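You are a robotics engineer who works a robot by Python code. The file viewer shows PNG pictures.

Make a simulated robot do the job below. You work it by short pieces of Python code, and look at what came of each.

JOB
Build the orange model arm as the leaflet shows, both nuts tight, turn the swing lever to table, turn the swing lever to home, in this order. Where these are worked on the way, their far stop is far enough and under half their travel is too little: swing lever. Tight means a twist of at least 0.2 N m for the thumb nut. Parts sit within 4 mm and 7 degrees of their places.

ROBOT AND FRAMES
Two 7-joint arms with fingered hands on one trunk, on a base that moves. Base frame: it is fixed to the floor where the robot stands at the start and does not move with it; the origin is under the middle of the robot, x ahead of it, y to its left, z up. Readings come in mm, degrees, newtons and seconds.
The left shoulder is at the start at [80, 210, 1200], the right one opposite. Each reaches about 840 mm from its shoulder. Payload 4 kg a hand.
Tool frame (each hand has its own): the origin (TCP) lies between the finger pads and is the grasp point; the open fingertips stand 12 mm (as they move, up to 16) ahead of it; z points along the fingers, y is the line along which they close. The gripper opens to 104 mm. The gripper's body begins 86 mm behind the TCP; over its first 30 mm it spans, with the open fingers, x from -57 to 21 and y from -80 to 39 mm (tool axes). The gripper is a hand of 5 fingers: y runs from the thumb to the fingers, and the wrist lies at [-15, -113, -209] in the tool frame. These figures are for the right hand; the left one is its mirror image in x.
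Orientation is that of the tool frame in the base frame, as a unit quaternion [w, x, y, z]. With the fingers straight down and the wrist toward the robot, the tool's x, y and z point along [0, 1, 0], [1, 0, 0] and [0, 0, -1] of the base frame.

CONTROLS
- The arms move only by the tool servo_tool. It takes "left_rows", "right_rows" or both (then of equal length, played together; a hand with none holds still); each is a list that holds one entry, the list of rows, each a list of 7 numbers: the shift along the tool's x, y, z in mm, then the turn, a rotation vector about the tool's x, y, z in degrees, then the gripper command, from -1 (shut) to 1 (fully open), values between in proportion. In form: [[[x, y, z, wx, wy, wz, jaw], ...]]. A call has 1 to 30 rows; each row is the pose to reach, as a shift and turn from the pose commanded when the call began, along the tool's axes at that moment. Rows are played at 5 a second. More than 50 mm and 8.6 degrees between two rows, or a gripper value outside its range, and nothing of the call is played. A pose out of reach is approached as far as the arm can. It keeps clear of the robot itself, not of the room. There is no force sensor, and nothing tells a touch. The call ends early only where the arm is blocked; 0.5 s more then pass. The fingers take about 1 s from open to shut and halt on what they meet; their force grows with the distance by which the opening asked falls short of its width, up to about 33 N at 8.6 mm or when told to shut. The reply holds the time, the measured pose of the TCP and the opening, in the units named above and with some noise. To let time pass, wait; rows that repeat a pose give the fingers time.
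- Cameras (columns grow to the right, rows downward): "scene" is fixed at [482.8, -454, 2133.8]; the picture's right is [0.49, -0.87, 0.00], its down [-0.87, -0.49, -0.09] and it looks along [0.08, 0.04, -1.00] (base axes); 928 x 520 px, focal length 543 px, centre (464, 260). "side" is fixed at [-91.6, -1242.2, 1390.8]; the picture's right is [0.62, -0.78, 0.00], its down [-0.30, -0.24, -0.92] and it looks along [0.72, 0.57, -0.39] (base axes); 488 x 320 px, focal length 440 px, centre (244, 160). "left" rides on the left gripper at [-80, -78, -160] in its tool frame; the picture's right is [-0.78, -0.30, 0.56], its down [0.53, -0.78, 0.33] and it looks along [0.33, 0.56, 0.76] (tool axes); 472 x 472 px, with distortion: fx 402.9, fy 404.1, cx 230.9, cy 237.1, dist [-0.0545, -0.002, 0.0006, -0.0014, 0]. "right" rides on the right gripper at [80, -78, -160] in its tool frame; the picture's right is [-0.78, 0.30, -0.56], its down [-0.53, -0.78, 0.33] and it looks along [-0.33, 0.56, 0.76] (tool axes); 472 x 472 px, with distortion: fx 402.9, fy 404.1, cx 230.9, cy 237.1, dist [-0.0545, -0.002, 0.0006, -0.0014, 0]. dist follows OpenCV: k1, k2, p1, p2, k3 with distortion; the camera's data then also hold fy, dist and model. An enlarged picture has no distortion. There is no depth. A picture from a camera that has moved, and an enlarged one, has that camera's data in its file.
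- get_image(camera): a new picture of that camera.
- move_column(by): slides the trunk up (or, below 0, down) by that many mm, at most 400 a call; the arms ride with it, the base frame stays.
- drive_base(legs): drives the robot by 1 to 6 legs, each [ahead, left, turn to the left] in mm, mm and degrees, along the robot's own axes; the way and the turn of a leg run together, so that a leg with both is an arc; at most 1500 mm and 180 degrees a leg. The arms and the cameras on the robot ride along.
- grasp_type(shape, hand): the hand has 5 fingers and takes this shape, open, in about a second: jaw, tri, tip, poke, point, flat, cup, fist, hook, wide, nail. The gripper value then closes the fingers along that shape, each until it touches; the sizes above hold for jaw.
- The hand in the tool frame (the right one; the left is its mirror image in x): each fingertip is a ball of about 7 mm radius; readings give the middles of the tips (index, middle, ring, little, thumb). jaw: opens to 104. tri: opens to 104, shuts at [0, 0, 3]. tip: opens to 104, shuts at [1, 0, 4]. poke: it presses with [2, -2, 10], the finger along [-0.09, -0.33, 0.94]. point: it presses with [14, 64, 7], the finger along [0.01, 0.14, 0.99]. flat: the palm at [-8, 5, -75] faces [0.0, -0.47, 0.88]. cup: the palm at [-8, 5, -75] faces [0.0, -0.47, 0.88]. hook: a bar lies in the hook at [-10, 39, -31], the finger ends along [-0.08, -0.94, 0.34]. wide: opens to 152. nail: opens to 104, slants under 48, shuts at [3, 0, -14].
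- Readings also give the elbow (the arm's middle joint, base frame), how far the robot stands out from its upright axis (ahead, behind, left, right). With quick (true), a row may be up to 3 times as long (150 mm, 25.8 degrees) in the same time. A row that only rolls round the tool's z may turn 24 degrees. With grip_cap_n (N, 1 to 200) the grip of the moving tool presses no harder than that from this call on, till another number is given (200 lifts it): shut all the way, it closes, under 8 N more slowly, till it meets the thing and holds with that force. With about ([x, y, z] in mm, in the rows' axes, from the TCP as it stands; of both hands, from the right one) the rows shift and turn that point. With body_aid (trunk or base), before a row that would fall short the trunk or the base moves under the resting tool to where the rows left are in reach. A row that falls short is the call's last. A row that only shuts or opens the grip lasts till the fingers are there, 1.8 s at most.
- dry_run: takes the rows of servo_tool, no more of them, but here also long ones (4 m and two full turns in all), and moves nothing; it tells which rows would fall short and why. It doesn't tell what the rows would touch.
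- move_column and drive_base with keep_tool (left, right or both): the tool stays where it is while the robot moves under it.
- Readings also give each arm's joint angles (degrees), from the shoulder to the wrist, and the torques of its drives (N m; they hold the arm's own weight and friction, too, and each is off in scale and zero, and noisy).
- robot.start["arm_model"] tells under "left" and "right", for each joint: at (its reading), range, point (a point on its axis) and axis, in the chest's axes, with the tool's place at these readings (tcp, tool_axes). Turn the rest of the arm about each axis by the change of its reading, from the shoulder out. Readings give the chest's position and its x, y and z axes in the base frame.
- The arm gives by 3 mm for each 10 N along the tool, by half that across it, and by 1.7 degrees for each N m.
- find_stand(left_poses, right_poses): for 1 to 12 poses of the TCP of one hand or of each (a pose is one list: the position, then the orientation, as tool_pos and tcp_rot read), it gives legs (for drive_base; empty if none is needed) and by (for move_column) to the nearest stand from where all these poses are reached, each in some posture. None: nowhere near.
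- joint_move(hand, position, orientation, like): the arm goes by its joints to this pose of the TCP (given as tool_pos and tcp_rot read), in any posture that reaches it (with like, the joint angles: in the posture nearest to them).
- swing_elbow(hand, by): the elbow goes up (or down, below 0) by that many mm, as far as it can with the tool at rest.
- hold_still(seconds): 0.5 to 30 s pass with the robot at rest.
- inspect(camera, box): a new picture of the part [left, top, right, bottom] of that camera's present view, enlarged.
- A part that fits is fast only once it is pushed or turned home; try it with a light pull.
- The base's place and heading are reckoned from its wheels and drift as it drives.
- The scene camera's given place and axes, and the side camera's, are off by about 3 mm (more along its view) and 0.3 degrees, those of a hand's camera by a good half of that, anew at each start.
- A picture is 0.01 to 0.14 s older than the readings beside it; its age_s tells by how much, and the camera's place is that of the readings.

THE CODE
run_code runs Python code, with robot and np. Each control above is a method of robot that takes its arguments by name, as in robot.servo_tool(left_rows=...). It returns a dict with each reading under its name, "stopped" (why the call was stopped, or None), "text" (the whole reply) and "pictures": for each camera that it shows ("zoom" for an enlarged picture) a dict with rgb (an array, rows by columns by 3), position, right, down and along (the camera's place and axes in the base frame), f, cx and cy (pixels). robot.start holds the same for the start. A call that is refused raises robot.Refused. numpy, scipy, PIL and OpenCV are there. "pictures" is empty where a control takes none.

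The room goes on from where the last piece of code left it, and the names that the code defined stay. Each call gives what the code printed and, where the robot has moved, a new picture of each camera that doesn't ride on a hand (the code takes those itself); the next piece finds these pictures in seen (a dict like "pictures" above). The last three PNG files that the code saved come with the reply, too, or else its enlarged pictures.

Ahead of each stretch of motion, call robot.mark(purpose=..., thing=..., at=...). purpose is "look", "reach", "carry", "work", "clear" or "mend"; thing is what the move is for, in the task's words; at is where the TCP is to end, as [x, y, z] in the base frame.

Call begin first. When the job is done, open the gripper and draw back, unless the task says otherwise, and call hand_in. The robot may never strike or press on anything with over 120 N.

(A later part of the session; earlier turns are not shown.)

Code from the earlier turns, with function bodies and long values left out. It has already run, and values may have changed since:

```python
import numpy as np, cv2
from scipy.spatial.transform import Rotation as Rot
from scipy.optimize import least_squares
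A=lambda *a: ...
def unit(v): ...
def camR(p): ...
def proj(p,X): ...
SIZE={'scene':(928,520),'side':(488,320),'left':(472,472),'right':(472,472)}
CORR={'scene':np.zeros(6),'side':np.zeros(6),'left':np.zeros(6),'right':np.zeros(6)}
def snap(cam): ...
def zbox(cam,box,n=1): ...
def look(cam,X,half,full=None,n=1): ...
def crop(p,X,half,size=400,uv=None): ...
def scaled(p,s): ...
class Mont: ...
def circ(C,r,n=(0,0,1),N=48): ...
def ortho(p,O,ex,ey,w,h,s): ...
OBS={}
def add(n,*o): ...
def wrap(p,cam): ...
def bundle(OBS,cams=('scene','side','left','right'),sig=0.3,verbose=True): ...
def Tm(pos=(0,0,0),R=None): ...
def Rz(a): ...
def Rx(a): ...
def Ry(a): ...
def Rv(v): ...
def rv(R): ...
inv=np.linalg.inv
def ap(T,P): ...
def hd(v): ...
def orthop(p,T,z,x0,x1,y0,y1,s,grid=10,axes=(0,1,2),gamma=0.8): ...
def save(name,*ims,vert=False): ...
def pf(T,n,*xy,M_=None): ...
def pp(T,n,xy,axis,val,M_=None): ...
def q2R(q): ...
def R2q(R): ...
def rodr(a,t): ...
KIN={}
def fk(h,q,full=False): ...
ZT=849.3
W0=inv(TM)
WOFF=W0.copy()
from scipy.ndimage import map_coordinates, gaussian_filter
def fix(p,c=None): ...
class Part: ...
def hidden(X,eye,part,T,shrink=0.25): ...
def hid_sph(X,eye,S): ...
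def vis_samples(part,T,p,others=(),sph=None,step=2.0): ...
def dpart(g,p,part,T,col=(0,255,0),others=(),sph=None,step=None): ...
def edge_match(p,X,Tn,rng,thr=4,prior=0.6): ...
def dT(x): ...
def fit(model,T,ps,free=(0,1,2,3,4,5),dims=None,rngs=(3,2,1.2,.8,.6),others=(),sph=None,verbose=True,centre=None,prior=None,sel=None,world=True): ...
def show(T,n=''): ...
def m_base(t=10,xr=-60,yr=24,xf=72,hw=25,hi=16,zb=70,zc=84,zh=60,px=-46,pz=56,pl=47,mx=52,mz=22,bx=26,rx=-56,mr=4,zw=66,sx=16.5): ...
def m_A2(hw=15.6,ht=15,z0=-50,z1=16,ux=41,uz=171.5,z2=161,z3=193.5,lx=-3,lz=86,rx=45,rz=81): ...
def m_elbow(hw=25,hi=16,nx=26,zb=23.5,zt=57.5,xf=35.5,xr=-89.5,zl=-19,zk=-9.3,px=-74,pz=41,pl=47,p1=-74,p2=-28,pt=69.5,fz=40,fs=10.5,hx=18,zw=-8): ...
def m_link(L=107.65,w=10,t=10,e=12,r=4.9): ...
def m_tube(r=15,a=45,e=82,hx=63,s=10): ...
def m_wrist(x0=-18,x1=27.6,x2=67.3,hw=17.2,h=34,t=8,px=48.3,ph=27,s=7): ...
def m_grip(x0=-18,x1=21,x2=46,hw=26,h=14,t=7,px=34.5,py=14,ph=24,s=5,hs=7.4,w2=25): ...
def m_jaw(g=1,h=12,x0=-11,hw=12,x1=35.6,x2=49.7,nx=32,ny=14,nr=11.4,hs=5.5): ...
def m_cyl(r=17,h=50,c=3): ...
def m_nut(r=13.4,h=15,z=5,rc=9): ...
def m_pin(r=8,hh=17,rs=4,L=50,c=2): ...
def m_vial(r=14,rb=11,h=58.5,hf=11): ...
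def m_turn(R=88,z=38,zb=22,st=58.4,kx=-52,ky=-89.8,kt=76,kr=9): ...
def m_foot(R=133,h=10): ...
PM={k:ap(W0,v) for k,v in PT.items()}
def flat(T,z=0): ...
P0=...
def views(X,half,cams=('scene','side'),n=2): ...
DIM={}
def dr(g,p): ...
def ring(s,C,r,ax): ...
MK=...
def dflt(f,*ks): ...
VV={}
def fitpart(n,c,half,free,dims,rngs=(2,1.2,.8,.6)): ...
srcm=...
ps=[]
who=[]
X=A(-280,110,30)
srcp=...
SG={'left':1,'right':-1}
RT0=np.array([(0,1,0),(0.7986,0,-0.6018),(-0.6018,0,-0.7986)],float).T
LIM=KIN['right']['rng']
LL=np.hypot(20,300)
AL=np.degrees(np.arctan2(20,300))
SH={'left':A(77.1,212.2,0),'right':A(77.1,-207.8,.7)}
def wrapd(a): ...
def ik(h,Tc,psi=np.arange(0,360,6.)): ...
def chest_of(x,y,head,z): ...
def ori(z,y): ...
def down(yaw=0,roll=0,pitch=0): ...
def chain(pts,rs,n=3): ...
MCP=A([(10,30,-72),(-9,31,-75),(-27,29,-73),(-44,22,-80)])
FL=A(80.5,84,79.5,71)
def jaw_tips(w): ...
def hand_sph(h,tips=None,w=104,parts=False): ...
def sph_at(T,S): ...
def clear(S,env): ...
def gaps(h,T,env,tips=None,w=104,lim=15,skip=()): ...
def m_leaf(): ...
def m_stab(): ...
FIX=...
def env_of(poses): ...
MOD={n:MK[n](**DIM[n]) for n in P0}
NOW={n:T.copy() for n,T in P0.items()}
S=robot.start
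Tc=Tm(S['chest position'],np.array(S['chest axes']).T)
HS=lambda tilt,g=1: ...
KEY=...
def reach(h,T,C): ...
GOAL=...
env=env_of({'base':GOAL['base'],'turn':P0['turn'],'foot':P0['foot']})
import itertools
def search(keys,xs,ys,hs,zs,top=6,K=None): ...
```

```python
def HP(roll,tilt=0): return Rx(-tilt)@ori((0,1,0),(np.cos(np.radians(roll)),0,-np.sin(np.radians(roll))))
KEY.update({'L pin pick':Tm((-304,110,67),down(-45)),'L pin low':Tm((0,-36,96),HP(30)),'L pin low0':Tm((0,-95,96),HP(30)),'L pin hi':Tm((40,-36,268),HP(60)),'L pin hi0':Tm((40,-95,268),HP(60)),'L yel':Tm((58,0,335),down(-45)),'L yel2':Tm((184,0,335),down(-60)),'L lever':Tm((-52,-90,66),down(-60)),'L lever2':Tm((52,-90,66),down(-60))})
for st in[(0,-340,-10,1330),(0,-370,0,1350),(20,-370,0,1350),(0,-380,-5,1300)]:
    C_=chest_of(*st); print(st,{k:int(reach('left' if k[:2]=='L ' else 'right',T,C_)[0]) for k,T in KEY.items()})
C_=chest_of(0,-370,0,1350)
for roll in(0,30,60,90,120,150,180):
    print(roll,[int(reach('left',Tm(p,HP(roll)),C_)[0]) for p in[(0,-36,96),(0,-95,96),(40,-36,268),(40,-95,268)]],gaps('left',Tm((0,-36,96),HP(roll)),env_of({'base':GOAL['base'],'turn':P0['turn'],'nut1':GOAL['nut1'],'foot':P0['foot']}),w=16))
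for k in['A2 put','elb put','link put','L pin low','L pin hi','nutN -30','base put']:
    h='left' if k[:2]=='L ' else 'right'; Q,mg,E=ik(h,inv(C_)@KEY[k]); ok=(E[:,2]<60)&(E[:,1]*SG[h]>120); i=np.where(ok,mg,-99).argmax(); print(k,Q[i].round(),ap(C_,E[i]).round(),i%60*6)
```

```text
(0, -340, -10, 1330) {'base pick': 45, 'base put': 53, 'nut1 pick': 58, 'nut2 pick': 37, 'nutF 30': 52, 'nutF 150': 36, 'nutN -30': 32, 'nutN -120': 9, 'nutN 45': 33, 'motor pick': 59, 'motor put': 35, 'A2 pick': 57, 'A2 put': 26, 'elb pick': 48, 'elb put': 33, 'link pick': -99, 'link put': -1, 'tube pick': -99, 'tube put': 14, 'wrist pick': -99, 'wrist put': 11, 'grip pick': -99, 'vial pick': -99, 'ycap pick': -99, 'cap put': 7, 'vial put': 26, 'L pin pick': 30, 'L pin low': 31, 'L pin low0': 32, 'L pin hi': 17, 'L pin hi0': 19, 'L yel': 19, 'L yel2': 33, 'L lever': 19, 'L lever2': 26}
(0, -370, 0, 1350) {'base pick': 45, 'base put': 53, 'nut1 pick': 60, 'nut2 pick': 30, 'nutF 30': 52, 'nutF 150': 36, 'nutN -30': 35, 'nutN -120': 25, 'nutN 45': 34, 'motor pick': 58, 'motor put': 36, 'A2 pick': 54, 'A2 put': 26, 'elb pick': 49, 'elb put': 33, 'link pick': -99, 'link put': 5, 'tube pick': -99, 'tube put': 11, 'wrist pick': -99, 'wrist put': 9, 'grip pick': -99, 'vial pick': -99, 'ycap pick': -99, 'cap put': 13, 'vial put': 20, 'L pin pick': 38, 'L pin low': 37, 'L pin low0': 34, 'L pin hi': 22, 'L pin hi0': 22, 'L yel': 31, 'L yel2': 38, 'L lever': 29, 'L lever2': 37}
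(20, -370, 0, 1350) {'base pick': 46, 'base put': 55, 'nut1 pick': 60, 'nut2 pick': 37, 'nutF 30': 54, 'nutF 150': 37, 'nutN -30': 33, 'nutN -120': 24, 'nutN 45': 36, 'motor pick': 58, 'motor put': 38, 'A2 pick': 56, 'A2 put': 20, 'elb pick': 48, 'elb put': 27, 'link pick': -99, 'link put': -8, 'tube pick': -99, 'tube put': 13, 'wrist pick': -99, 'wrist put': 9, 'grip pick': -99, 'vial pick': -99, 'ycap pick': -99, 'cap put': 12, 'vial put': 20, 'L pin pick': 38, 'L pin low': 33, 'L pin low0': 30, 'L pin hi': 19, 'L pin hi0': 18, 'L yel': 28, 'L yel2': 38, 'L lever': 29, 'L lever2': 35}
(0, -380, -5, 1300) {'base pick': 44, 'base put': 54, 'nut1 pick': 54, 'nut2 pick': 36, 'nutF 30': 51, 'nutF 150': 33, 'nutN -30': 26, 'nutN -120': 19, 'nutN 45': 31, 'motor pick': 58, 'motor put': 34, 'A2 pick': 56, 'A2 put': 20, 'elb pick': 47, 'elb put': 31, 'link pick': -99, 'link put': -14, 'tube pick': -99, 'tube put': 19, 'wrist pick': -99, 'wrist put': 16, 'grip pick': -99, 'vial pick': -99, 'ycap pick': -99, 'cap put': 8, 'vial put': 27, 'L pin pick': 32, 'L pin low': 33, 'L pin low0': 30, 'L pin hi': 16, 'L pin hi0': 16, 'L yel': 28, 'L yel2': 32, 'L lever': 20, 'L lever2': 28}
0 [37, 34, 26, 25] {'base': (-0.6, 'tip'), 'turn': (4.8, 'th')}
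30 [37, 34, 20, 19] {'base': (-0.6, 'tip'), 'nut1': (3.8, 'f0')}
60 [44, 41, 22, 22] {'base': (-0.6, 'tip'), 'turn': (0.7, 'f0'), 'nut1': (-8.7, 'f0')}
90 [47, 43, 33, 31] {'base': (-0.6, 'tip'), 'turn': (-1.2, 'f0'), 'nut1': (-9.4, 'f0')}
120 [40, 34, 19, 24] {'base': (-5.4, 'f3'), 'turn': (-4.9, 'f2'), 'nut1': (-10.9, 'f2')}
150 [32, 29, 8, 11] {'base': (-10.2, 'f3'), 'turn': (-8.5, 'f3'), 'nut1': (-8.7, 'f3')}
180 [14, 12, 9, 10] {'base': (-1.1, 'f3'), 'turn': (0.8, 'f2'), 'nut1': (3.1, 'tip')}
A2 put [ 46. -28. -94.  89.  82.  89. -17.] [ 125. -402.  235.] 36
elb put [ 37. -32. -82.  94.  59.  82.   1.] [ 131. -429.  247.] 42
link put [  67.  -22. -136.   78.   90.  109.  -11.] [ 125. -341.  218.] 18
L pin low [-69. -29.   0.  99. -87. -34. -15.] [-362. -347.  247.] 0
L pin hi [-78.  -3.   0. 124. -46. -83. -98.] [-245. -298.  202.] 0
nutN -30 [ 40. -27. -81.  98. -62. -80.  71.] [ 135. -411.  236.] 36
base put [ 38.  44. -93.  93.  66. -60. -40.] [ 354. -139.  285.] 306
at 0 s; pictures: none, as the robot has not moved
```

```python
srcx='''
ST={}      # last readings
CMD={}     # commanded tool poses, odometry frame
JAW={'left':104.,'right':104.}
LOG=[]
def take(r):
    for k,v in r.items():
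        if k not in('pictures','text'): ST[k]=v
    ST['text']=r['text']; return r
def meas0(h): return Tm(ST[h+'_tool_pos'],q2R(ST[h+'_tcp_rot']))
def meas(h): return WOFF@meas0(h)
def cmd(h): return WOFF@CMD[h]
def sync(*hs):
    for h in hs or('left','right'): CMD[h]=meas0(h)
def chest():
    u,s,vt=np.linalg.svd(np.array(ST['chest axes'],float).T); return WOFF@Tm(ST['chest position'],u@vt)
def tips(h): return A(ST[h+'_fingertips'])
def hsph(h,grow=0): S=sph_at(meas(h),hand_sph(h,tips(h))); S[:,3]+=grow; return S
def arm_sph(h,q=None,C=None):
    T,P,Z=fk(h,ST[h+'_joint angles'] if q is None else q,True); C=chest() if C is None else C
    return A(chain([ap(C,P[1]),ap(C,P[3]),ap(C,P[5])],[62,52,40],6))
def robot_sph(grow=2): return np.vstack([hsph(h,grow) for h in SG]+[arm_sph(h) for h in SG])
def mark(purpose,thing,at): robot.mark(purpose=purpose,thing=thing,at=[round(float(v),1) for v in ap(inv(WOFF),np.asarray(at,float)[:3,3] if np.ndim(at)==2 else at)])
def lerpT(a,b,t): return Tm(a[:3,3]*(1-t)+b[:3,3]*t,a[:3,:3]@Rv(rv(a[:3,:3].T@b[:3,:3])*t))
def mv(T,x=0,y=0,z=0): T=T.copy(); T[:3,3]+=(x,y,z); return T
def about(P,R): return Tm(P)@Tm(R=R)@Tm(-np.asarray(P,float))
def W(T,v=45,jaw=None,r=0,w=8.0): return dict(T=T,v=v,jaw=jaw,r=r,w=w)
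def path(T0,j0,wps,acc=14.,v0=0,v1=0):
    """poses and openings at 5 Hz through the waypoints; r rounds the corner at a waypoint"""
    K=[T0]+[w['T'] for w in wps]; J=[j0]
    for w in wps: J.append(J[-1] if w['jaw'] is None else w['jaw'])
    def ln(a,b): return max(np.linalg.norm(a[:3,3]-b[:3,3]),np.linalg.norm(rv(a[:3,:3].T@b[:3,:3]))*3,1e-6)
    L=[ln(K[i],K[i+1]) for i in range(len(wps))]
    fa=[0]+[min(wps[i-1]['r']/L[i],.5 if i<len(wps)-1 and wps[i]['r'] else .9) for i in range(1,len(wps))]
    fb=[min(wps[i]['r']/L[i],.5 if fa[i] else .9) if i<len(wps)-1 else 0 for i in range(len(wps))]
    D=[(K[0],J[0],wps[0]['v'],wps[0]['w'])]
    for i,w in enumerate(wps):
        n=int(np.clip(L[i]/3,4,80))
        for t in np.linspace(fa[i],1-fb[i],n+1)[1:]: D.append((lerpT(K[i],K[i+1],t),J[i]*(1-t)+J[i+1]*t,w['v'],w['w']))
        if fb[i]>0:
            a=lerpT(K[i],K[i+1],1-fb[i]); b=lerpT(K[i+1],K[i+2],fa[i+1]); ja=J[i]*fb[i]+J[i+1]*(1-fb[i]); jb=J[i+1]*(1-fa[i+1])+J[i+2]*fa[i+1]
            for t in np.linspace(0,1,25)[1:]: D.append((lerpT(lerpT(a,K[i+1],t),lerpT(K[i+1],b,t),t),ja*(1-t)+jb*t,w['v']*(1-t)+wps[i+1]['v']*t,w['w']*(1-t)+wps[i+1]['w']*t))
    dp=np.array([np.linalg.norm(D[i][0][:3,3]-D[i+1][0][:3,3]) for i in range(len(D)-1)]); da=np.array([np.linalg.norm(rv(D[i][0][:3,:3].T@D[i+1][0][:3,:3])) for i in range(len(D)-1)]); dj=np.abs(np.diff([d[1] for d in D]))
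    ds=np.maximum(np.maximum(dp,da*4),np.maximum(dj*.3,1e-6)); dt=np.maximum(np.maximum(dp/np.array([d[2] for d in D[1:]]),da/np.array([d[3] for d in D[1:]])),np.maximum(dj/24,1e-9)); v=ds/dt
    vv=np.r_[v0,np.minimum(v[:-1],v[1:]),v1]
    for i in range(len(ds)): vv[i+1]=min(vv[i+1],np.sqrt(vv[i]**2+2*acc*ds[i]))
    for i in range(len(ds))[::-1]: vv[i]=min(vv[i],np.sqrt(vv[i+1]**2+2*acc*ds[i]))
    t=np.r_[0,np.cumsum(ds/np.maximum((vv[1:]+vv[:-1])/2,1e-3))]; N=max(1,int(np.ceil(t[-1]-1e-3))); out=[]
    for s in np.arange(1,N+1)/N*t[-1]:
        i=min(np.searchsorted(t,s)-1,len(ds)-1); f=min((s-t[i])/(t[i+1]-t[i]),1); out.append((lerpT(D[i][0],D[i+1][0],f),D[i][1]*(1-f)+D[i+1][1]*f))
    return out
JMAX={'left':104.,'right':104.}
def rows_of(h,P,T0=None):
    Ti=inv(cmd(h) if T0 is None else T0); o=[]
    for T,j in P:
        d=Ti@T; o.append([round(float(v),3) for v in (*d[:3,3],*rv(d),np.clip(j/JMAX[h]*2-1,-1,1))])
    return o
def plan(h,*wps,**k): return path(cmd(h),JAW[h],list(wps),**k)
def follow(h,P,q=None):
    """likely joint angles along the poses"""
    q=A(ST[h+'_joint angles']) if q is None else q; Ci=inv(chest()); out=[]
    for T,j in P:
        r=ik(h,Ci@T,np.arange(0,360,3.))
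        if r is None: out.append((q,-99)); continue
        Q,mg,E=r; c=((Q-q)**2).sum(1)+np.maximum(0,15-mg)**2*3; i=c.argmin(); q=Q[i]; out.append((q,mg[i]))
    return out
def check(h,P,held=None,skip=(),lim=12,tp=None,dry=True,env=None):
    """clearances along a planned path; held=(name, pose in tool)"""
    env=env or env_of({k:v for k,v in NOW.items() if k not in skip and not(held and k==held[0])}); worst={}
    o='left' if h=='right' else 'right'; So=np.vstack([hsph(o),arm_sph(o)]); Fq=follow(h,P); C=chest()
    def note(k,d,i):
        if d<lim and(k not in worst or d<worst[k][0]): worst[k]=(round(float(d),1),i)
    if held: hx=MOD[held[0]].samples(A(1e3,1e3,1e3),8)[0]
    for i,(T,j) in enumerate(P):
        S,tag=hand_sph(h,tp(j) if callable(tp) else tp if tp is not None else tips(h) if held else None,j,True); S=sph_at(T,S); Sa=arm_sph(h,Fq[i][0],C); S=np.vstack([S,Sa]); tag=np.r_[tag,['arm']*len(Sa)]
        for n,d in clear(S,env).items(): note(n+'/'+tag[d.argmin()],d.min(),i)
        note('other arm',(np.linalg.norm(S[:,None,:3]-So[None,:,:3],axis=2)-S[:,None,3]-So[None,:,3]).min()-20,i)
        if held:
            X=ap(T@held[1],hx)
            for n,d in clear(np.c_[X,np.zeros(len(X))],env).items(): note(n+'/held',d.min(),i)
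    print(h,len(P),'rows; margin',round(min(m for q,m in Fq)),'end q',Fq[-1][0].round(),'gaps',worst)
    if dry:
        idx=np.unique(np.round(np.linspace(0,len(P)-1,min(30,len(P)))).astype(int)); t=robot.dry_run(**{h+'_rows':[rows_of(h,[P[i] for i in idx])]})['text'].split('\\n'); print('  dry:',' '.join(l for l in t if 'fingertips' not in l)[:600])
def err(h):
    d=meas(h)[:3,3]-cmd(h)[:3,3]; return d,rv(meas(h)[:3,:3]@cmd(h)[:3,:3].T)
def status(h):
    d,a=err(h); print(h,'t',ST['t'],'at',meas(h)[:3,3],'off',d,a,'w',ST[h+'_gripper_width'],'q',A(ST[h+'_joint angles']).round())
def run(quiet=False,**kw):
    """run(right=P,left=P,...): plays the poses"""
    Ps={h:list(kw.pop(h)) for h in SG if h in kw}; N=max(len(P) for P in Ps.values())
    for P in Ps.values(): P+=[P[-1]]*(N-len(P))
    nc=int(np.ceil(N/30)); cuts=np.round(np.linspace(0,N,nc+1)).astype(int)
    for a,b in zip(cuts[:-1],cuts[1:]):
        r=take(robot.servo_tool(**{h+'_rows':[rows_of(h,P[a:b])] for h,P in Ps.items()},**kw)); LOG.append(r['text'])
        for h,P in Ps.items(): CMD[h]=inv(WOFF)@P[b-1][0]; JAW[h]=P[b-1][1]
        if r['stopped']:
            print('STOPPED',r['text']); sync(*Ps); raise RuntimeError('stopped')
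    extra=[k for k in r if k not in robot.start and k!='pictures']
    if extra: print('extra:',{k:r[k] for k in extra})
    if not quiet:
        for h in Ps: status(h)
    return r
def go(h,*wps,quiet=False,acc=14.,**kw): return run(quiet,**{h:plan(h,*wps,acc=acc)},**kw)
def grip(h,j,n=1,quiet=False,**kw): return run(quiet,**{h:[(cmd(h),j)]*n},**kw)
def stand():
    x,y,a=ST['robot x, y, heading']; return WOFF@Tm((x,y,ZT),Rz(a))
def drive_to(x,y,head,**kw):
    d=inv(stand())@Tm((x,y,0),Rz(90+head)); th=np.radians(hd(d[:3,0])); V=np.eye(2) if abs(th)<1e-6 else np.array([[np.sin(th),np.cos(th)-1],[1-np.cos(th),np.sin(th)]])/th
    u=np.linalg.solve(V,d[:2,3]); r=take(robot.drive_base(legs=[[round(float(u[0]),1),round(float(u[1]),1),round(float(np.degrees(th)),2)]],**kw)); sync()
    print('drove',u,np.degrees(th),'stopped',r['stopped'],'now',stand()[:2,3],hd(stand()[:3,0])-90); return r
def column(by,**kw):
    r=take(robot.move_column(by=float(by),**kw)); sync(); print('column',r['stopped'],ST['chest position']); return r
def shape(h,s):
    r=take(robot.grasp_type(shape=s,hand=h)); JMAX[h]=152. if s=='wide' else 104.; JAW[h]=JMAX[h]; print(h,s,ST[h+'_gripper_width'],ST[h+'_fingertips']); return r
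'''
open('move.py','w').write(srcx); exec(srcx)
take(robot.start); sync()
mark('reach','orange base part',(451,93,150))
column(150)
r=drive_to(0,-365,-5); print(r['text'])
```

```text
column None [3.9, -2.2, 1348.4]
drove [ 316.05 -243.04] -15.151126782028848 stopped None now [   6.46 -373.72] -5.348873217971146
t: 5.0
left_tool_pos: [823.6, -465.9, 1349.8]
left_tcp_rot: [0.001, 0.799, 0.602, 0.001]
left_gripper_width: 103.7
left_shape: jaw
left_fingertips: [[-6.1, 58.3, 2.6], [10.6, 58.9, 3.7], [28.0, 60.0, 0.3], [43.4, 57.3, -18.8], [-0.1, -59.1, 1.8]]
left_joint angles: [-28.7, 84.0, -0.6, 62.8, -17.7, -112.4, 17.1]
left_joint torques: [-1.28, 16.49, -0.35, 4.04, -0.1, 1.05, -0.01]
left_elbow: [616.5, -313.7, 1297.8]
right_tool_pos: [475.8, -834.2, 1261.6]
right_tcp_rot: [0.0, 0.799, 0.602, -0.001]
right_gripper_width: 103.5
right_shape: jaw
right_fingertips: [[5.7, 57.7, 3.3], [-11.3, 59.7, 4.0], [-28.4, 58.8, -0.1], [-42.7, 57.4, -18.8], [0.5, -59.3, 1.5]]
right_joint angles: [82.7, 63.8, -26.6, 103.9, 68.7, -115.7, -7.1]
right_joint torques: [-1.62, 12.16, 3.36, 0.92, -0.09, 0.86, 0.09]
right_elbow: [236.4, -764.8, 1198.2]
trunk travel left (down, up): [-725.0, 115.0]
robot x, y, heading: [270.4, -285.3, -15.8]
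stands out: [659.0, 270.0, 297.0, 538.0]
chest position: [270.0, -285.9, 1349.6]
chest axes: [[0.9611, -0.276, -0.0008], [0.276, 0.9611, 0.0003], [0.0007, -0.0005, 1.0]]
at 5 s; pictures: scene, side
```

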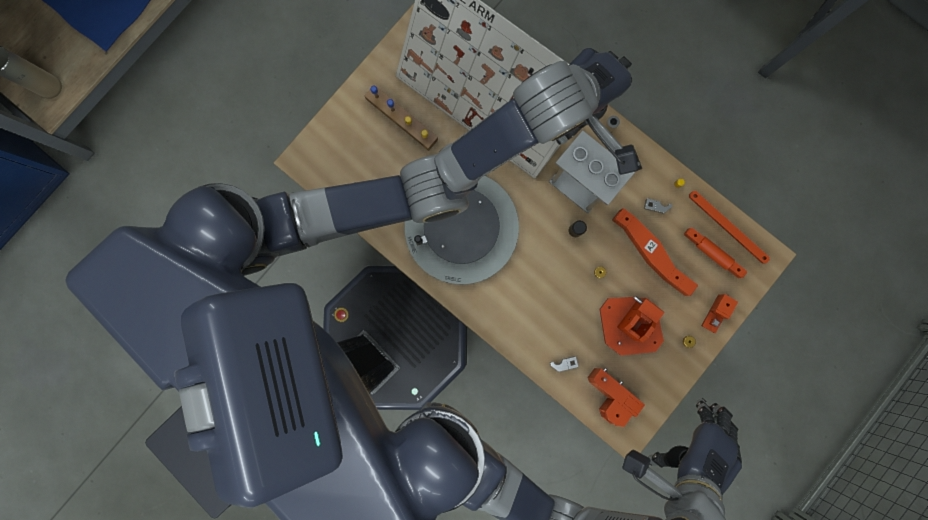

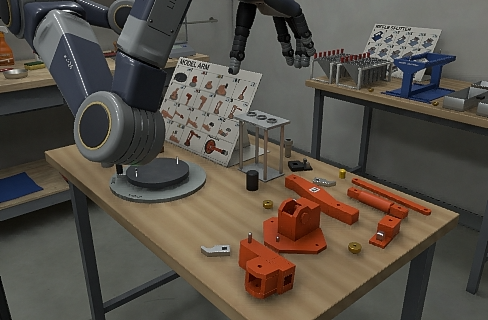

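```python
srcr='''
REG=[]; STANDS={}; SID=[0]
def bound(n):
    V=np.vstack(MOD[n].solids); c=(V.min(0)+V.max(0))/2; return c,np.linalg.norm(V-c,axis=1).max()
def near_others(n,p,extra=()):
    c,r=bound(n); X=ap(NOW[n],c); d=unit(p['position']-X); o=[]
    for k in NOW:
        if k==n: continue
        ck,rk=bound(k); v=ap(NOW[k],ck)-X; t=max(v@d,0)
        if np.linalg.norm(v-t*d)<r+rk: o.append((MOD[k],NOW[k]))
    return o+[FIX['stab'],FIX['leaf'],FIX['rack']]+list(extra)
def own_sph(cam,grow=2):
    S=robot_sph(grow)
    if cam in SG:
        o=ap(meas(cam),(-80*SG[cam],-80,-163)); S=S[np.linalg.norm(S[:,:3]-o,axis=1)>S[:,3]+22]
    return S
def seen_by(cam,names=None,full=None,nmin=25):
    full=full or snap(cam); S=own_sph(cam); out=[]
    for n in names or NOW:
        x,t,cn,ok=vis_samples(MOD[n],NOW[n],full,near_others(n,full),S,3)
        if ok.sum()*2>=nmin:
            uv=proj(full,ap(NOW[n],x[ok])); out.append((n,uv.min(0),uv.max(0),ok.sum()))
    return full,out
def zoom_on(cam,lo,hi,pad=8,n=1):
    Wd,H=SIZE[cam]; c=(lo+hi)/2; h=min(max((hi[1]-lo[1])/2+pad,((hi[0]-lo[0])/2+pad)*H/Wd,H/12),H/2); w=h*Wd/H
    c=np.clip(c,(w,h),(Wd-w,H-h)); return zbox(cam,[c[0]-w,c[1]-h,c[0]+w,c[1]+h],n)
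def moved(p,D):
    q=dict(p); q['position']=ap(D,p['position'])
    for k in('right','down','along'): q[k]=D[:3,:3]@p[k]
    return q
def camT(p): return Tm(p['position'],np.array([p['right'],p['down'],p['along']]).T)
def locate(h,names=None,wide=False,pic=None,store=True,skip=()):
    """pose of a hand camera from the known parts it sees"""
    full,L=seen_by(h,names); L=sorted([l for l in L if l[0] not in skip],key=lambda l:-l[3])[:9]; S=own_sph(h); Z=[(n,zoom_on(h,lo,hi,14 if wide else 8)) for n,lo,hi,_ in L]
    if not Z: print('nothing seen'); return
    C0=camT(full); c=np.mean([ap(NOW[n],bound(n)[0]) for n,_ in Z],0); Dm=lambda x:Tm(c)@dT(x)@Tm(-c); x=np.zeros(6)
    smp=[]
    for n,p in Z:
        xs,ts,cn,ok=vis_samples(MOD[n],NOW[n],p,near_others(n,p),S,1.5); smp.append((ap(NOW[n],xs[ok]),ts[ok]@NOW[n][:3,:3].T))
    for rng in((8,6,4,3,2) if wide else(2.5,))+(1.5,1,.7,.6):
        D=[(p,X)+edge_match(moved(p,Dm(x)),X,Tn,rng) for(n,p),(X,Tn) in zip(Z,smp) if len(X)]
        pri=A(10,10,1,.15,.15,1) if rng>2.2 else A(10,10,5,1,1,2)
        def res(x): d=Dm(x); return np.concatenate([((proj(moved(p,d),X)-uv)*nn).sum(1)*mm*w for p,X,uv,nn,w,mm in D]+[x/pri*(rng if rng>2.2 else .5)])
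        s=least_squares(res,x,loss='cauchy',f_scale=max(.15,rng/4),max_nfev=20); x=s.x
    r=res(x)[:-6]; w=np.concatenate([d[4] for d in D]); cov=np.linalg.inv(s.jac.T@s.jac)*1.2**2
    print(h,'sees',[n for n,_ in Z],'n',int((w>.5).sum()),'med %.2f in %.2f'%(np.median(np.abs(r[w>.5])),np.mean(np.abs(r[w>.5])<.35)),'delta',x,'sd',np.sqrt(np.diag(cov)))
    if store: REG.append(dict(h=h,sid=SID[0],raw=Tm(*full['raw']),C=Dm(x)@C0,c=c,cov=cov,tool=meas0(h)))
    if pic:
        k=min(len(Z),6); Mont([scaled(moved(p,Dm(x)),260/472) for n,p in Z[:k]],6,pic,lambda g,p,i:dpart(g,p,MOD[Z[i][0]],NOW[Z[i][0]],others=near_others(Z[i][0],p),sph=S),.7)
    return Dm(x)
def register(verbose=True):
    """mount errors of the hand cameras and the place of each stand"""
    global WOFF
    sids=sorted({o['sid'] for o in REG}|{0}); cs={s:STANDS.get(s,A(0,-300,0)) for s in sids}
    def Wof(x,s):
        g=x[12:18]; T=Tm((0,0,100))@dT(g)@Tm((0,0,-100))
        if s: i=18+6*(sids.index(s)-1); T=Tm(cs[s])@dT(x[i:i+6])@Tm(-cs[s])@T
        return T@W0
    def res(x,out=False):
        r=[];e_=[]
        for o in REG:
            m=x[:6] if o['h']=='left' else x[6:12]; Cp=Wof(x,o['sid'])@o['raw']@dT(m); D=Tm(-o['c'])@o['C']@inv(Cp)@Tm(o['c']); e=np.r_[D[:3,3],rv(D)]
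            a=o['c']-o['C'][:3,3]; K=np.array([[0,-a[2],a[1]],[a[2],0,-a[0]],[-a[1],a[0],0]])*np.pi/180; G=np.block([[np.eye(3),-K],[np.zeros((3,3)),np.eye(3)]])
            cov=o['cov']+G@np.diag([.25**2]*3+[.05**2]*3)@G.T; r.append(np.linalg.solve(np.linalg.cholesky(cov),e)); e_.append(e)
        r+=[x[:12]/np.tile(A(1.6,1.6,2.5,.17,.17,.17),2),x[12:18]/A(2,2,2,.12,.12,.12)]+[x[18+6*i:24+6*i]/A(20,20,.2,.02,.02,2) for i in range(len(sids)-1)]
        return e_ if out else np.concatenate(r)
    s=least_squares(res,np.zeros(12+6*len(sids)),loss='soft_l1',f_scale=2.); x=s.x; sd=np.sqrt(np.diag(np.linalg.inv(s.jac.T@s.jac)))
    CORR['left']=x[:6].copy(); CORR['right']=x[6:12].copy(); old=WOFF.copy()
    if SID[0] in sids: WOFF=Wof(x,SID[0])
    if verbose:
        print('mount L',x[:6],sd[:6]); print('mount R',x[6:12],sd[6:12]); print('world',x[12:18],'stand',x[-6:],'shift at turntable',ap(WOFF@inv(old),(0,0,100))-(0,0,100))
        for o,e in list(zip(REG,res(x,True)))[-4:]: print('  res',o['h'],o['sid'],e)
def new_stand(): SID[0]+=1; STANDS[SID[0]]=stand()[:3,3].copy()
'''
open('reg.py','w').write(srcr); exec(srcr)
# start pictures as first observations (from the point calibration)
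for h in SG:
    p=dict(robot.start['pictures'][h]); p['cam']=h; p['W']=W0; q=fix(p); pts=np.array([PM[n] for n in OBS if any(o[0]['cam']==h for o in OBS[n])]); c=pts.mean(0); Jm=[]
    for X in pts:
        a=X-c; K=np.array([[0,-a[2],a[1]],[a[2],0,-a[0]],[-a[1],a[0],0]])*np.pi/180; d=unit(X-q['position']); Jm.append((np.eye(3)-np.outer(d,d))@np.c_[np.eye(3),-K])
    Jm=np.vstack(Jm); REG.append(dict(h=h,sid=0,raw=Tm(*q['raw']),C=camT(q),c=c,cov=np.linalg.inv(Jm.T@Jm/.35**2),tool=None))
new_stand()
locate('right',wide=True,pic='a.png'); locate('left',wide=True,pic='b.png'); register()
_=Mont([snap('left'),snap('right')],2,'c.png',gamma=.8)
```

```text
right sees ['base', 'elbow', 'tube', 'A2', 'link', 'wrist', 'jawR', 'ycap', 'grip'] n 4612 med 0.12 in 0.85 delta [ 1.38 -1.46 -2.1   0.06  0.19 -0.55] sd [0.06 0.12 0.2  0.05 0.04 0.02]
left sees ['grip', 'vial', 'foot', 'elbow'] n 646 med 0.10 in 0.85 delta [ 3.53 -1.04 -0.45  0.16 -0.31 -0.26] sd [0.37 0.33 1.6  0.52 0.31 0.09]
mount L [-0.97 -0.45  0.05 -0.02 -0.13 -0.3 ] [1.28 1.27 1.39 0.12 0.12 0.12]
mount R [-0.4   0.73  1.08 -0.12  0.2  -0.04] [1.18 1.21 1.41 0.1  0.08 0.1 ]
world [-0.46  0.25 -0.22  0.03  0.08  0.05] stand [-2.21  0.77 -0.06 -0.01  0.01 -0.43] shift at turntable [ 0.16  1.08 -0.33]
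  res left 0 [-0.37  0.49 -0.51 -0.1   0.16 -0.14]
  res right 0 [ 0.35 -0.36  1.18 -0.07 -0.14  0.09]
  res right 1 [-0.29 -0.23 -0.37 -0.03  0.06 -0.02]
  res left 1 [ 0.36 -0.06 -0.33  0.14 -0.15  0.04]
at 5 s; pictures: a.png, b.png, c.png
```

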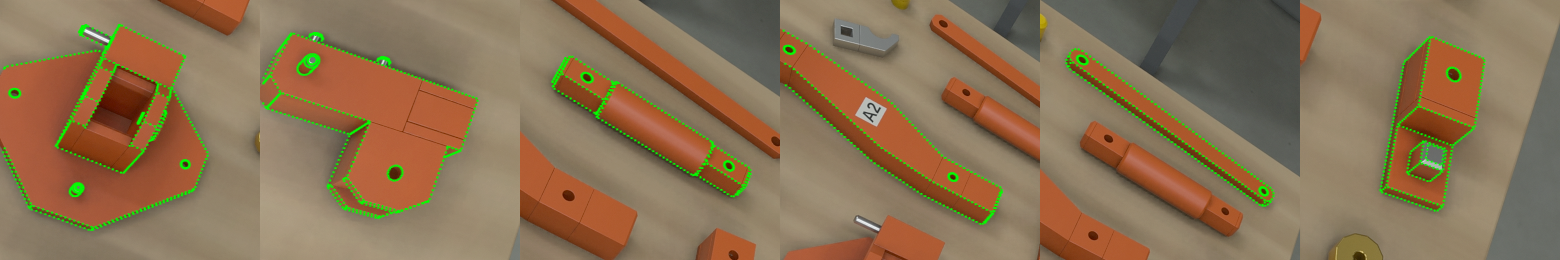

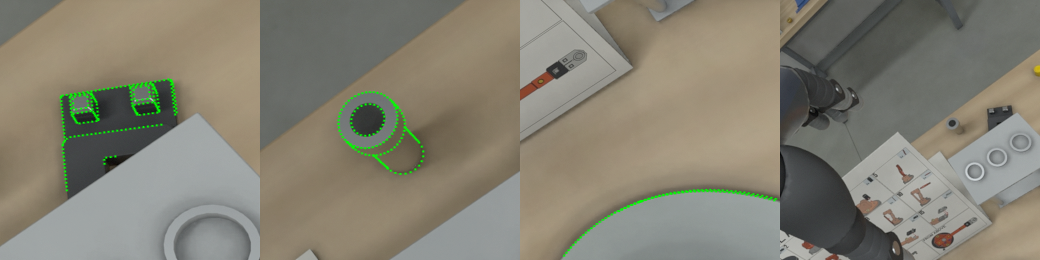

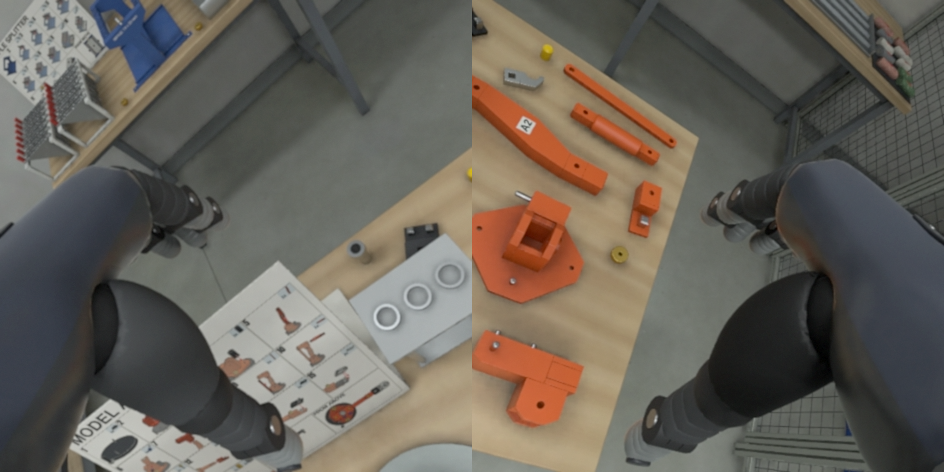

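```python
sync()
Gb=Tm((-17,-7,46),ori((0,0,-1),(-1,0,0)))    # tool in the base part's frame
Tg=NOW['base']@Gb; show(Tg,'grasp'); print(Tg[:3,:3])
Pr=plan('right',W(mv(Tg,z=130),r=60),W(mv(Tg,z=62),v=25))
LREADY=Tm((-280,50,170),down(-85))
Pl=plan('left',W(Tm((-180,90,330),down(-60)),r=120),W(LREADY))
check('right',Pr); check('left',Pl)
print(gaps('right',Tg,env_of(NOW)))
```

```text
grasp pos [443.36  93.31  46.  ] ypr [-178.18    0.   -180.  ]
[[-1.   -0.03  0.  ]
 [-0.03  1.    0.  ]
 [ 0.    0.   -1.  ]]
right 12 rows; margin 6 end q [ 75.  38. -67.  82.  46. -63. -18.] gaps {}
  dry: every row is in reach
left 15 rows; margin -20 end q [  -7.   84.  109.   88.  -73. -107. -163.] gaps {}
  dry: every row is in reach
{'base': (6.8, 'th')}
at 5 s; pictures: scene, side
```

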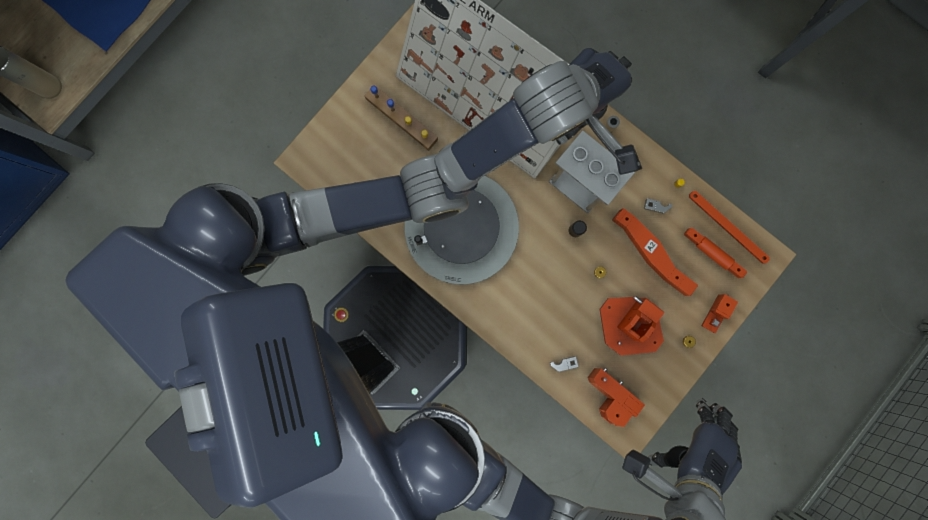

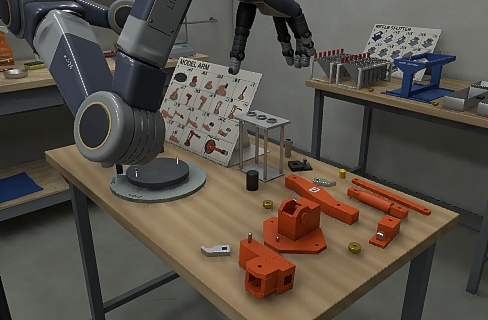

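```python
Pl=plan('left',W(Tm((-50,120,290),down(-10)),r=120),W(LREADY))
check('left',Pl,dry=False)
mark('reach','orange base part',Tg)
run(left=Pl,right=Pr)
locate('right',pic='a.png'); locate('left',pic='b.png'); register()
_=Mont([snap('left'),snap('right')],2,'c.png',gamma=.8)
```

```text
left 18 rows; margin -11 end q [  45.   29.  -12.   88.   49. -123.  -89.] gaps {}
extra: {"left joints allow a turn about the tool's z of": [130.0, -160.0], "right joints allow a turn about the tool's z of": [190.0, -110.0]}
left t 9.9 at [-278.68   48.61  171.13] off [ 1.32 -1.39  1.13] [-0.67  0.11 -0.09] w 103.7 q [  64.   33.  -38.   89.   63. -116.  -82.]
right t 9.9 at [443.63  93.97 108.31] off [0.26 0.66 0.31] [ 0.11  0.02 -0.35] w 103.8 q [ 74.  35. -61.  83.  43. -65. -20.]
right sees ['base', 'A2', 'link', 'tube', 'jawR', 'wrist', 'turn', 'ycap', 'nut1'] n 2538 med 0.11 in 0.87 delta [ 0.22 -0.37  1.42 -0.   -0.01  0.05] sd [0.07 0.11 0.15 0.05 0.06 0.03]
left sees ['turn', 'foot', 'A2', 'tube', 'link', 'gcap', 'jawR', 'motor', 'nut1'] n 3456 med 0.16 in 0.80 delta [ 0.41 -3.27 -0.5   0.08 -0.18  0.06] sd [0.19 0.08 0.16 0.04 0.03 0.02]
mount L [ 0.76 -1.09  0.52  0.09 -0.2  -0.22] [0.85 0.89 1.09 0.07 0.07 0.08]
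mount R [ 0.85  0.56  1.28 -0.19  0.16  0.08] [0.9  0.85 1.24 0.08 0.05 0.08]
world [-1.64 -0.22 -0.51  0.06 -0.01  0.13] stand [-0.98 -0.46 -0.08 -0.01  0.   -0.36] shift at turntable [-0.43 -1.7  -0.33]
  res right 1 [-0.32  0.03 -1.31 -0.03  0.07 -0.06]
  res left 1 [ 0.15 -0.06  0.63  0.01 -0.11 -0.02]
  res right 1 [ 0.11 -0.18  0.54  0.01  0.01  0.01]
  res left 1 [-0.06 -0.13 -0.68 -0.02  0.01  0.01]
at 10 s; pictures: scene, side, a.png, b.png, c.png
```

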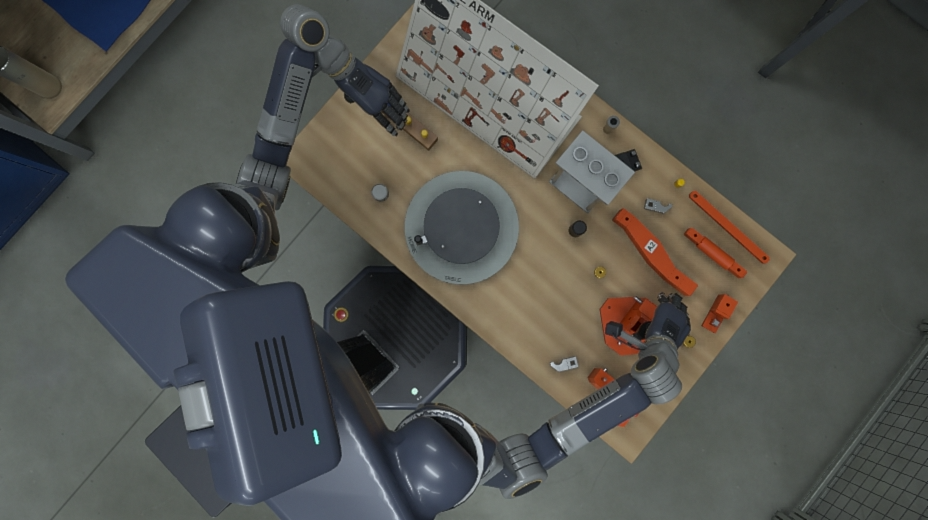

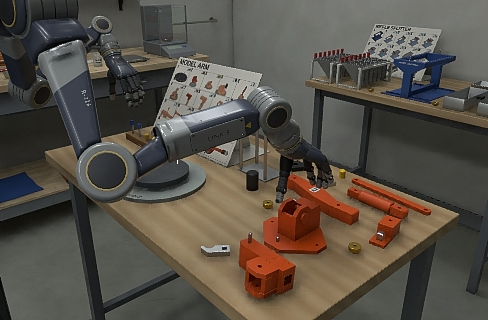

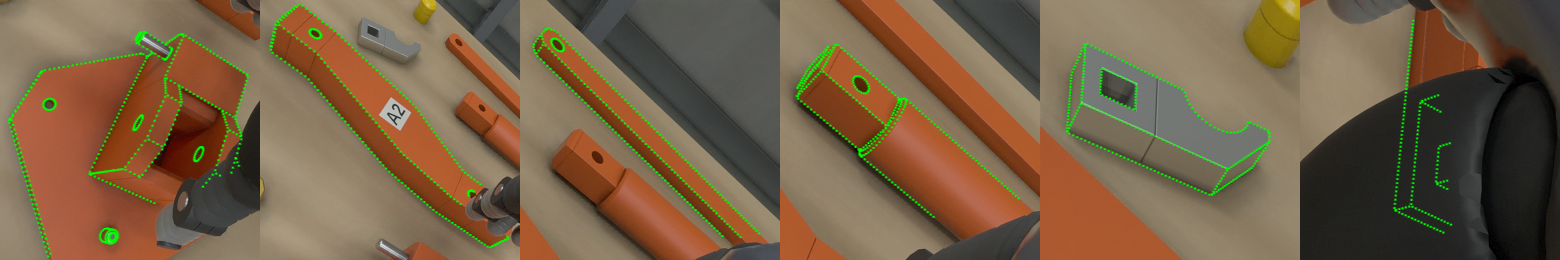

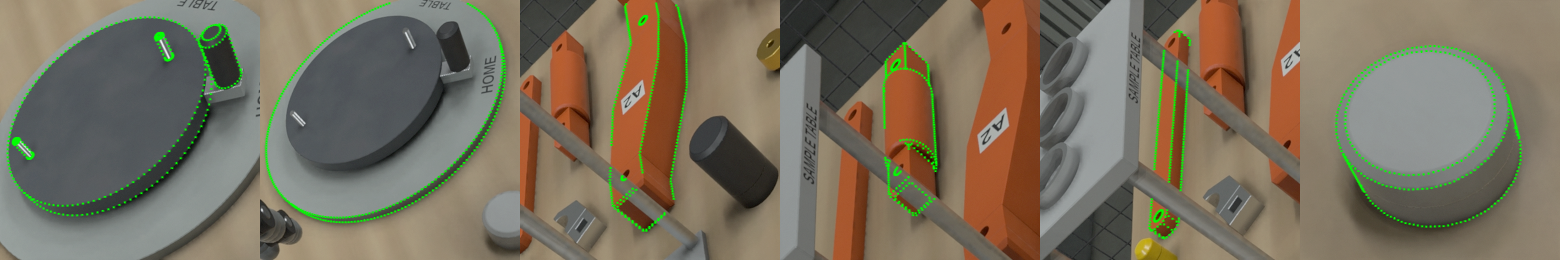

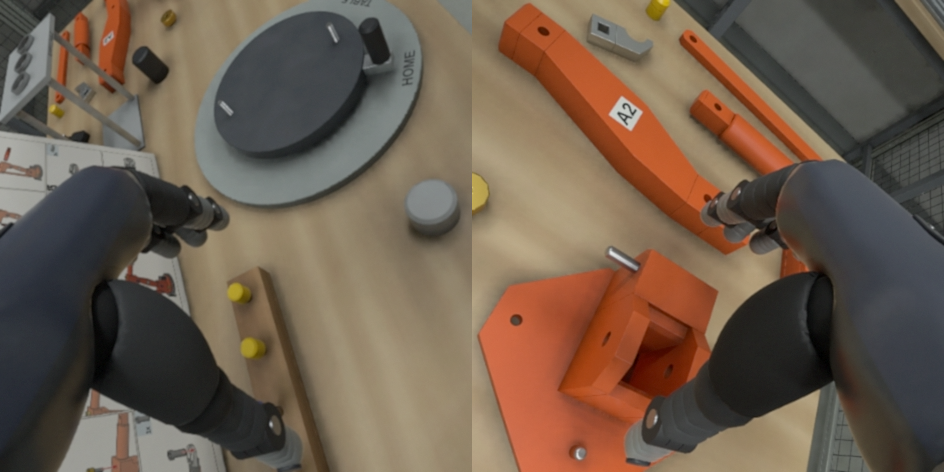

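```python
def dsph(g,p,S,col=(0,255,0)):
    m_=np.zeros(g.shape[:2],np.uint8)
    for s in S:
        v=s[:3]-p['position']; d=np.linalg.norm(v)
        if d<s[3]+3 or v@p['along']<10: continue
        P=circ(p['position']+v*(1-(s[3]/d)**2),s[3]*np.sqrt(1-(s[3]/d)**2),v,24)
        if (((P-p['position'])@p['along'])<3).any(): continue
        q=dict(p); q['dist']=None; cv2.fillConvexPoly(m_,np.round(np.clip(proj(q,P),-5000,5000)).astype(np.int32),255)
    cs,_=cv2.findContours(m_,cv2.RETR_LIST,cv2.CHAIN_APPROX_NONE); cv2.drawContours(g,cs,-1,col,1)
print([snap('right')['raw'][0] for i in range(4)])
X=ap(meas('right'),(0,-20,-70)); a=crop(look('side',X,130),X,125,520); X2=ap(meas('left'),(0,-20,-70)); b=crop(look('scene',X2,130),X2,125,520)
c=zbox('right',[0,0,472,472])
_=Mont([a,b,c],3,'a.png',lambda g,p,i:dsph(g,p,[hsph('right'),hsph('left'),own_sph('right',0)][i]),.6)
```

```text
[array([ 587. , -708.6, 1117.9]), array([ 587. , -708.6, 1117.9]), array([ 587. , -708.6, 1117.9]), array([ 587. , -708.6, 1117.9])]
at 10 s; pictures: a.png
```

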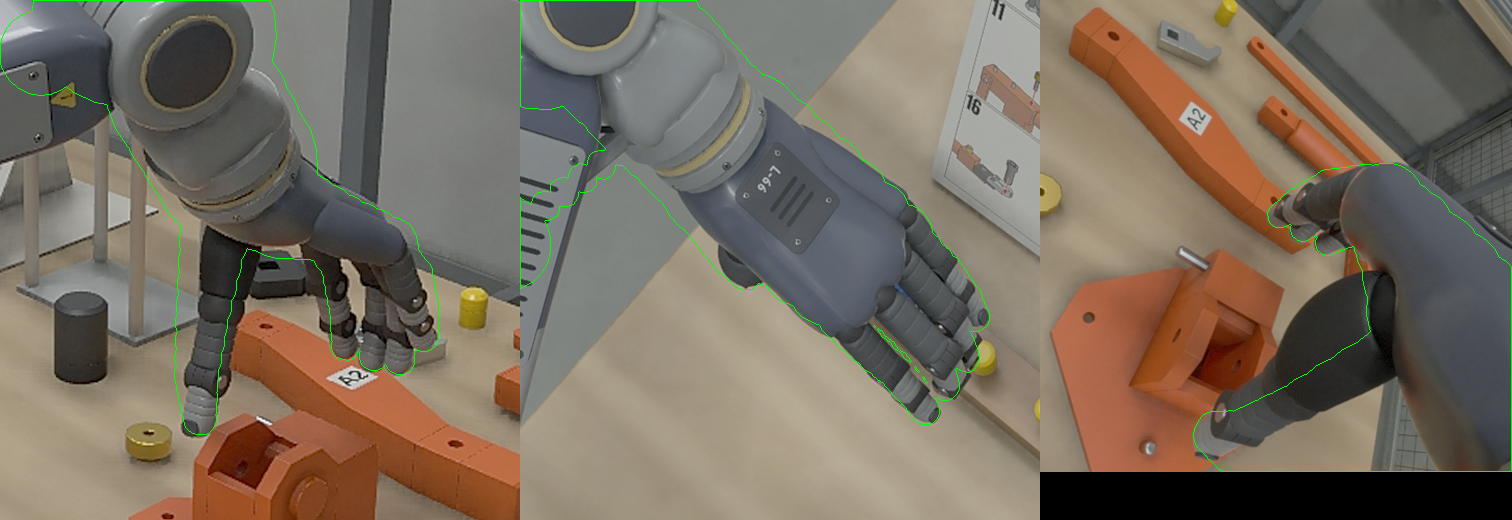

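```python
srcp=srcp.replace("b=A(4,-48,-98); v=tips[4]-b; n=unit(np.cross((1,0,0),v)); c=chain([b,b+v*.42+n*4,b+v*.77+n*5,tips[4]],[17,13,10.5,8],4)","b=A(10,-31,-95); v=tips[4]-b; n=unit(np.cross((1,0,0),v)); c=chain([b,b+v*.42+n*4,b+v*.77+n*5,tips[4]],[15,12.5,10,8],4)")
open('plan.py','w').write(srcp); exec(srcp)
sync('right')
go('right',W(Tg,v=25))
grip('right',-1)
print(ST['right_fingertips']); print(ST['text'])
```

```text
extra: {"right joints allow a turn about the tool's z of": [160.0, -90.0]}
right t 11.2 at [440.93  92.76  44.29] off [-2.43 -0.55 -1.71] [ 0.05 -0.01  0.29] w 103.9 q [ 74.  31. -64.  75.  43. -56. -27.]
extra: {"right joints allow a turn about the tool's z of": [160.0, -90.0]}
right t 11.9 at [440.68  93.02  44.29] off [-2.68 -0.29 -1.71] [ 0.05 -0.01  0.29] w 89.3 q [ 74.  31. -64.  75.  43. -56. -27.]
[[6.1, 51.3, 3.4], [-11.1, 50.7, 4.2], [-27.4, 50.9, -0.7], [-42.9, 51.0, -15.4], [0.0, -55.8, 2.7]]
t: 11.9
left_tool_pos: [735.0, -80.5, 1020.2]
left_tcp_rot: [-0.002, 0.999, -0.045, -0.006]
left_gripper_width: 103.7
left_shape: jaw
left_fingertips: [[-6.1, 58.3, 2.6], [10.6, 58.9, 3.7], [28.0, 60.0, 0.3], [43.4, 57.3, -18.8], [-0.1, -59.1, 1.8]]
left_joint angles: [64.0, 33.0, -38.2, 88.9, 62.6, -115.6, -82.4]
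left_joint torques: [-0.21, 9.32, 2.06, 5.0, 0.94, 0.18, -0.03]
left_elbow: [493.6, 15.6, 1091.1]
right_tool_pos: [652.9, -797.3, 894.1]
right_tcp_rot: [0.0, 0.755, 0.655, 0.0]
right_gripper_width: 89.3
right_shape: jaw
right_fingertips: [[6.1, 51.3, 3.4], [-11.1, 50.7, 4.2], [-27.4, 50.9, -0.7], [-42.9, 51.0, -15.4], [0.0, -55.8, 2.7]]
right_joint angles: [73.5, 31.0, -63.6, 74.7, 43.2, -55.5, -26.6]
right_joint torques: [-1.25, 10.23, 3.69, 5.58, 0.26, 0.64, 0.15]
right_elbow: [270.5, -656.5, 1086.7]
right joints allow a turn about the tool's z of: [160.0, -90.0]
trunk travel left (down, up): [-725.0, 115.0]
robot x, y, heading: [270.6, -285.5, -15.8]
stands out: [587.0, 270.0, 492.0, 466.0]
chest position: [271.5, -285.1, 1349.8]
chest axes: [[0.9611, -0.276, -0.0021], [0.276, 0.9611, 0.0001], [0.002, -0.0007, 1.0]]
at 12 s; pictures: scene, side
```

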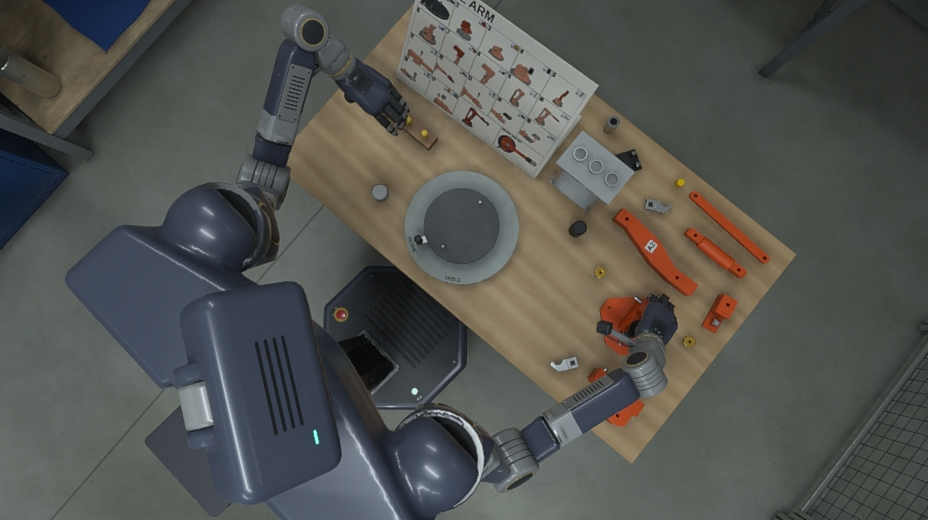

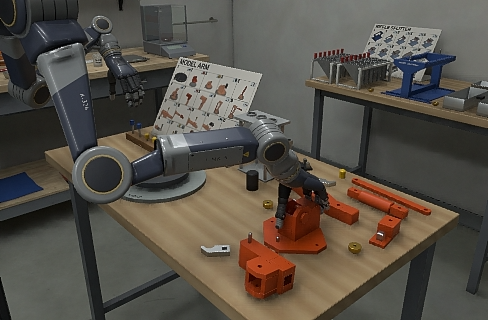

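```python
X=ap(NOW['base'],(-10,0,50)); a=crop(look('side',X,90),X,85,520); b=crop(look('scene',X,95),X,90,520); c=zbox('right',[0,0,472,472])
_=Mont([a,b,c],3,'a.png',lambda g,p:dpart(g,p,MOD['base'],NOW['base'],sph=own_sph(p['cam'],0)),.6)
```

```text
at 12 s; pictures: a.png
```

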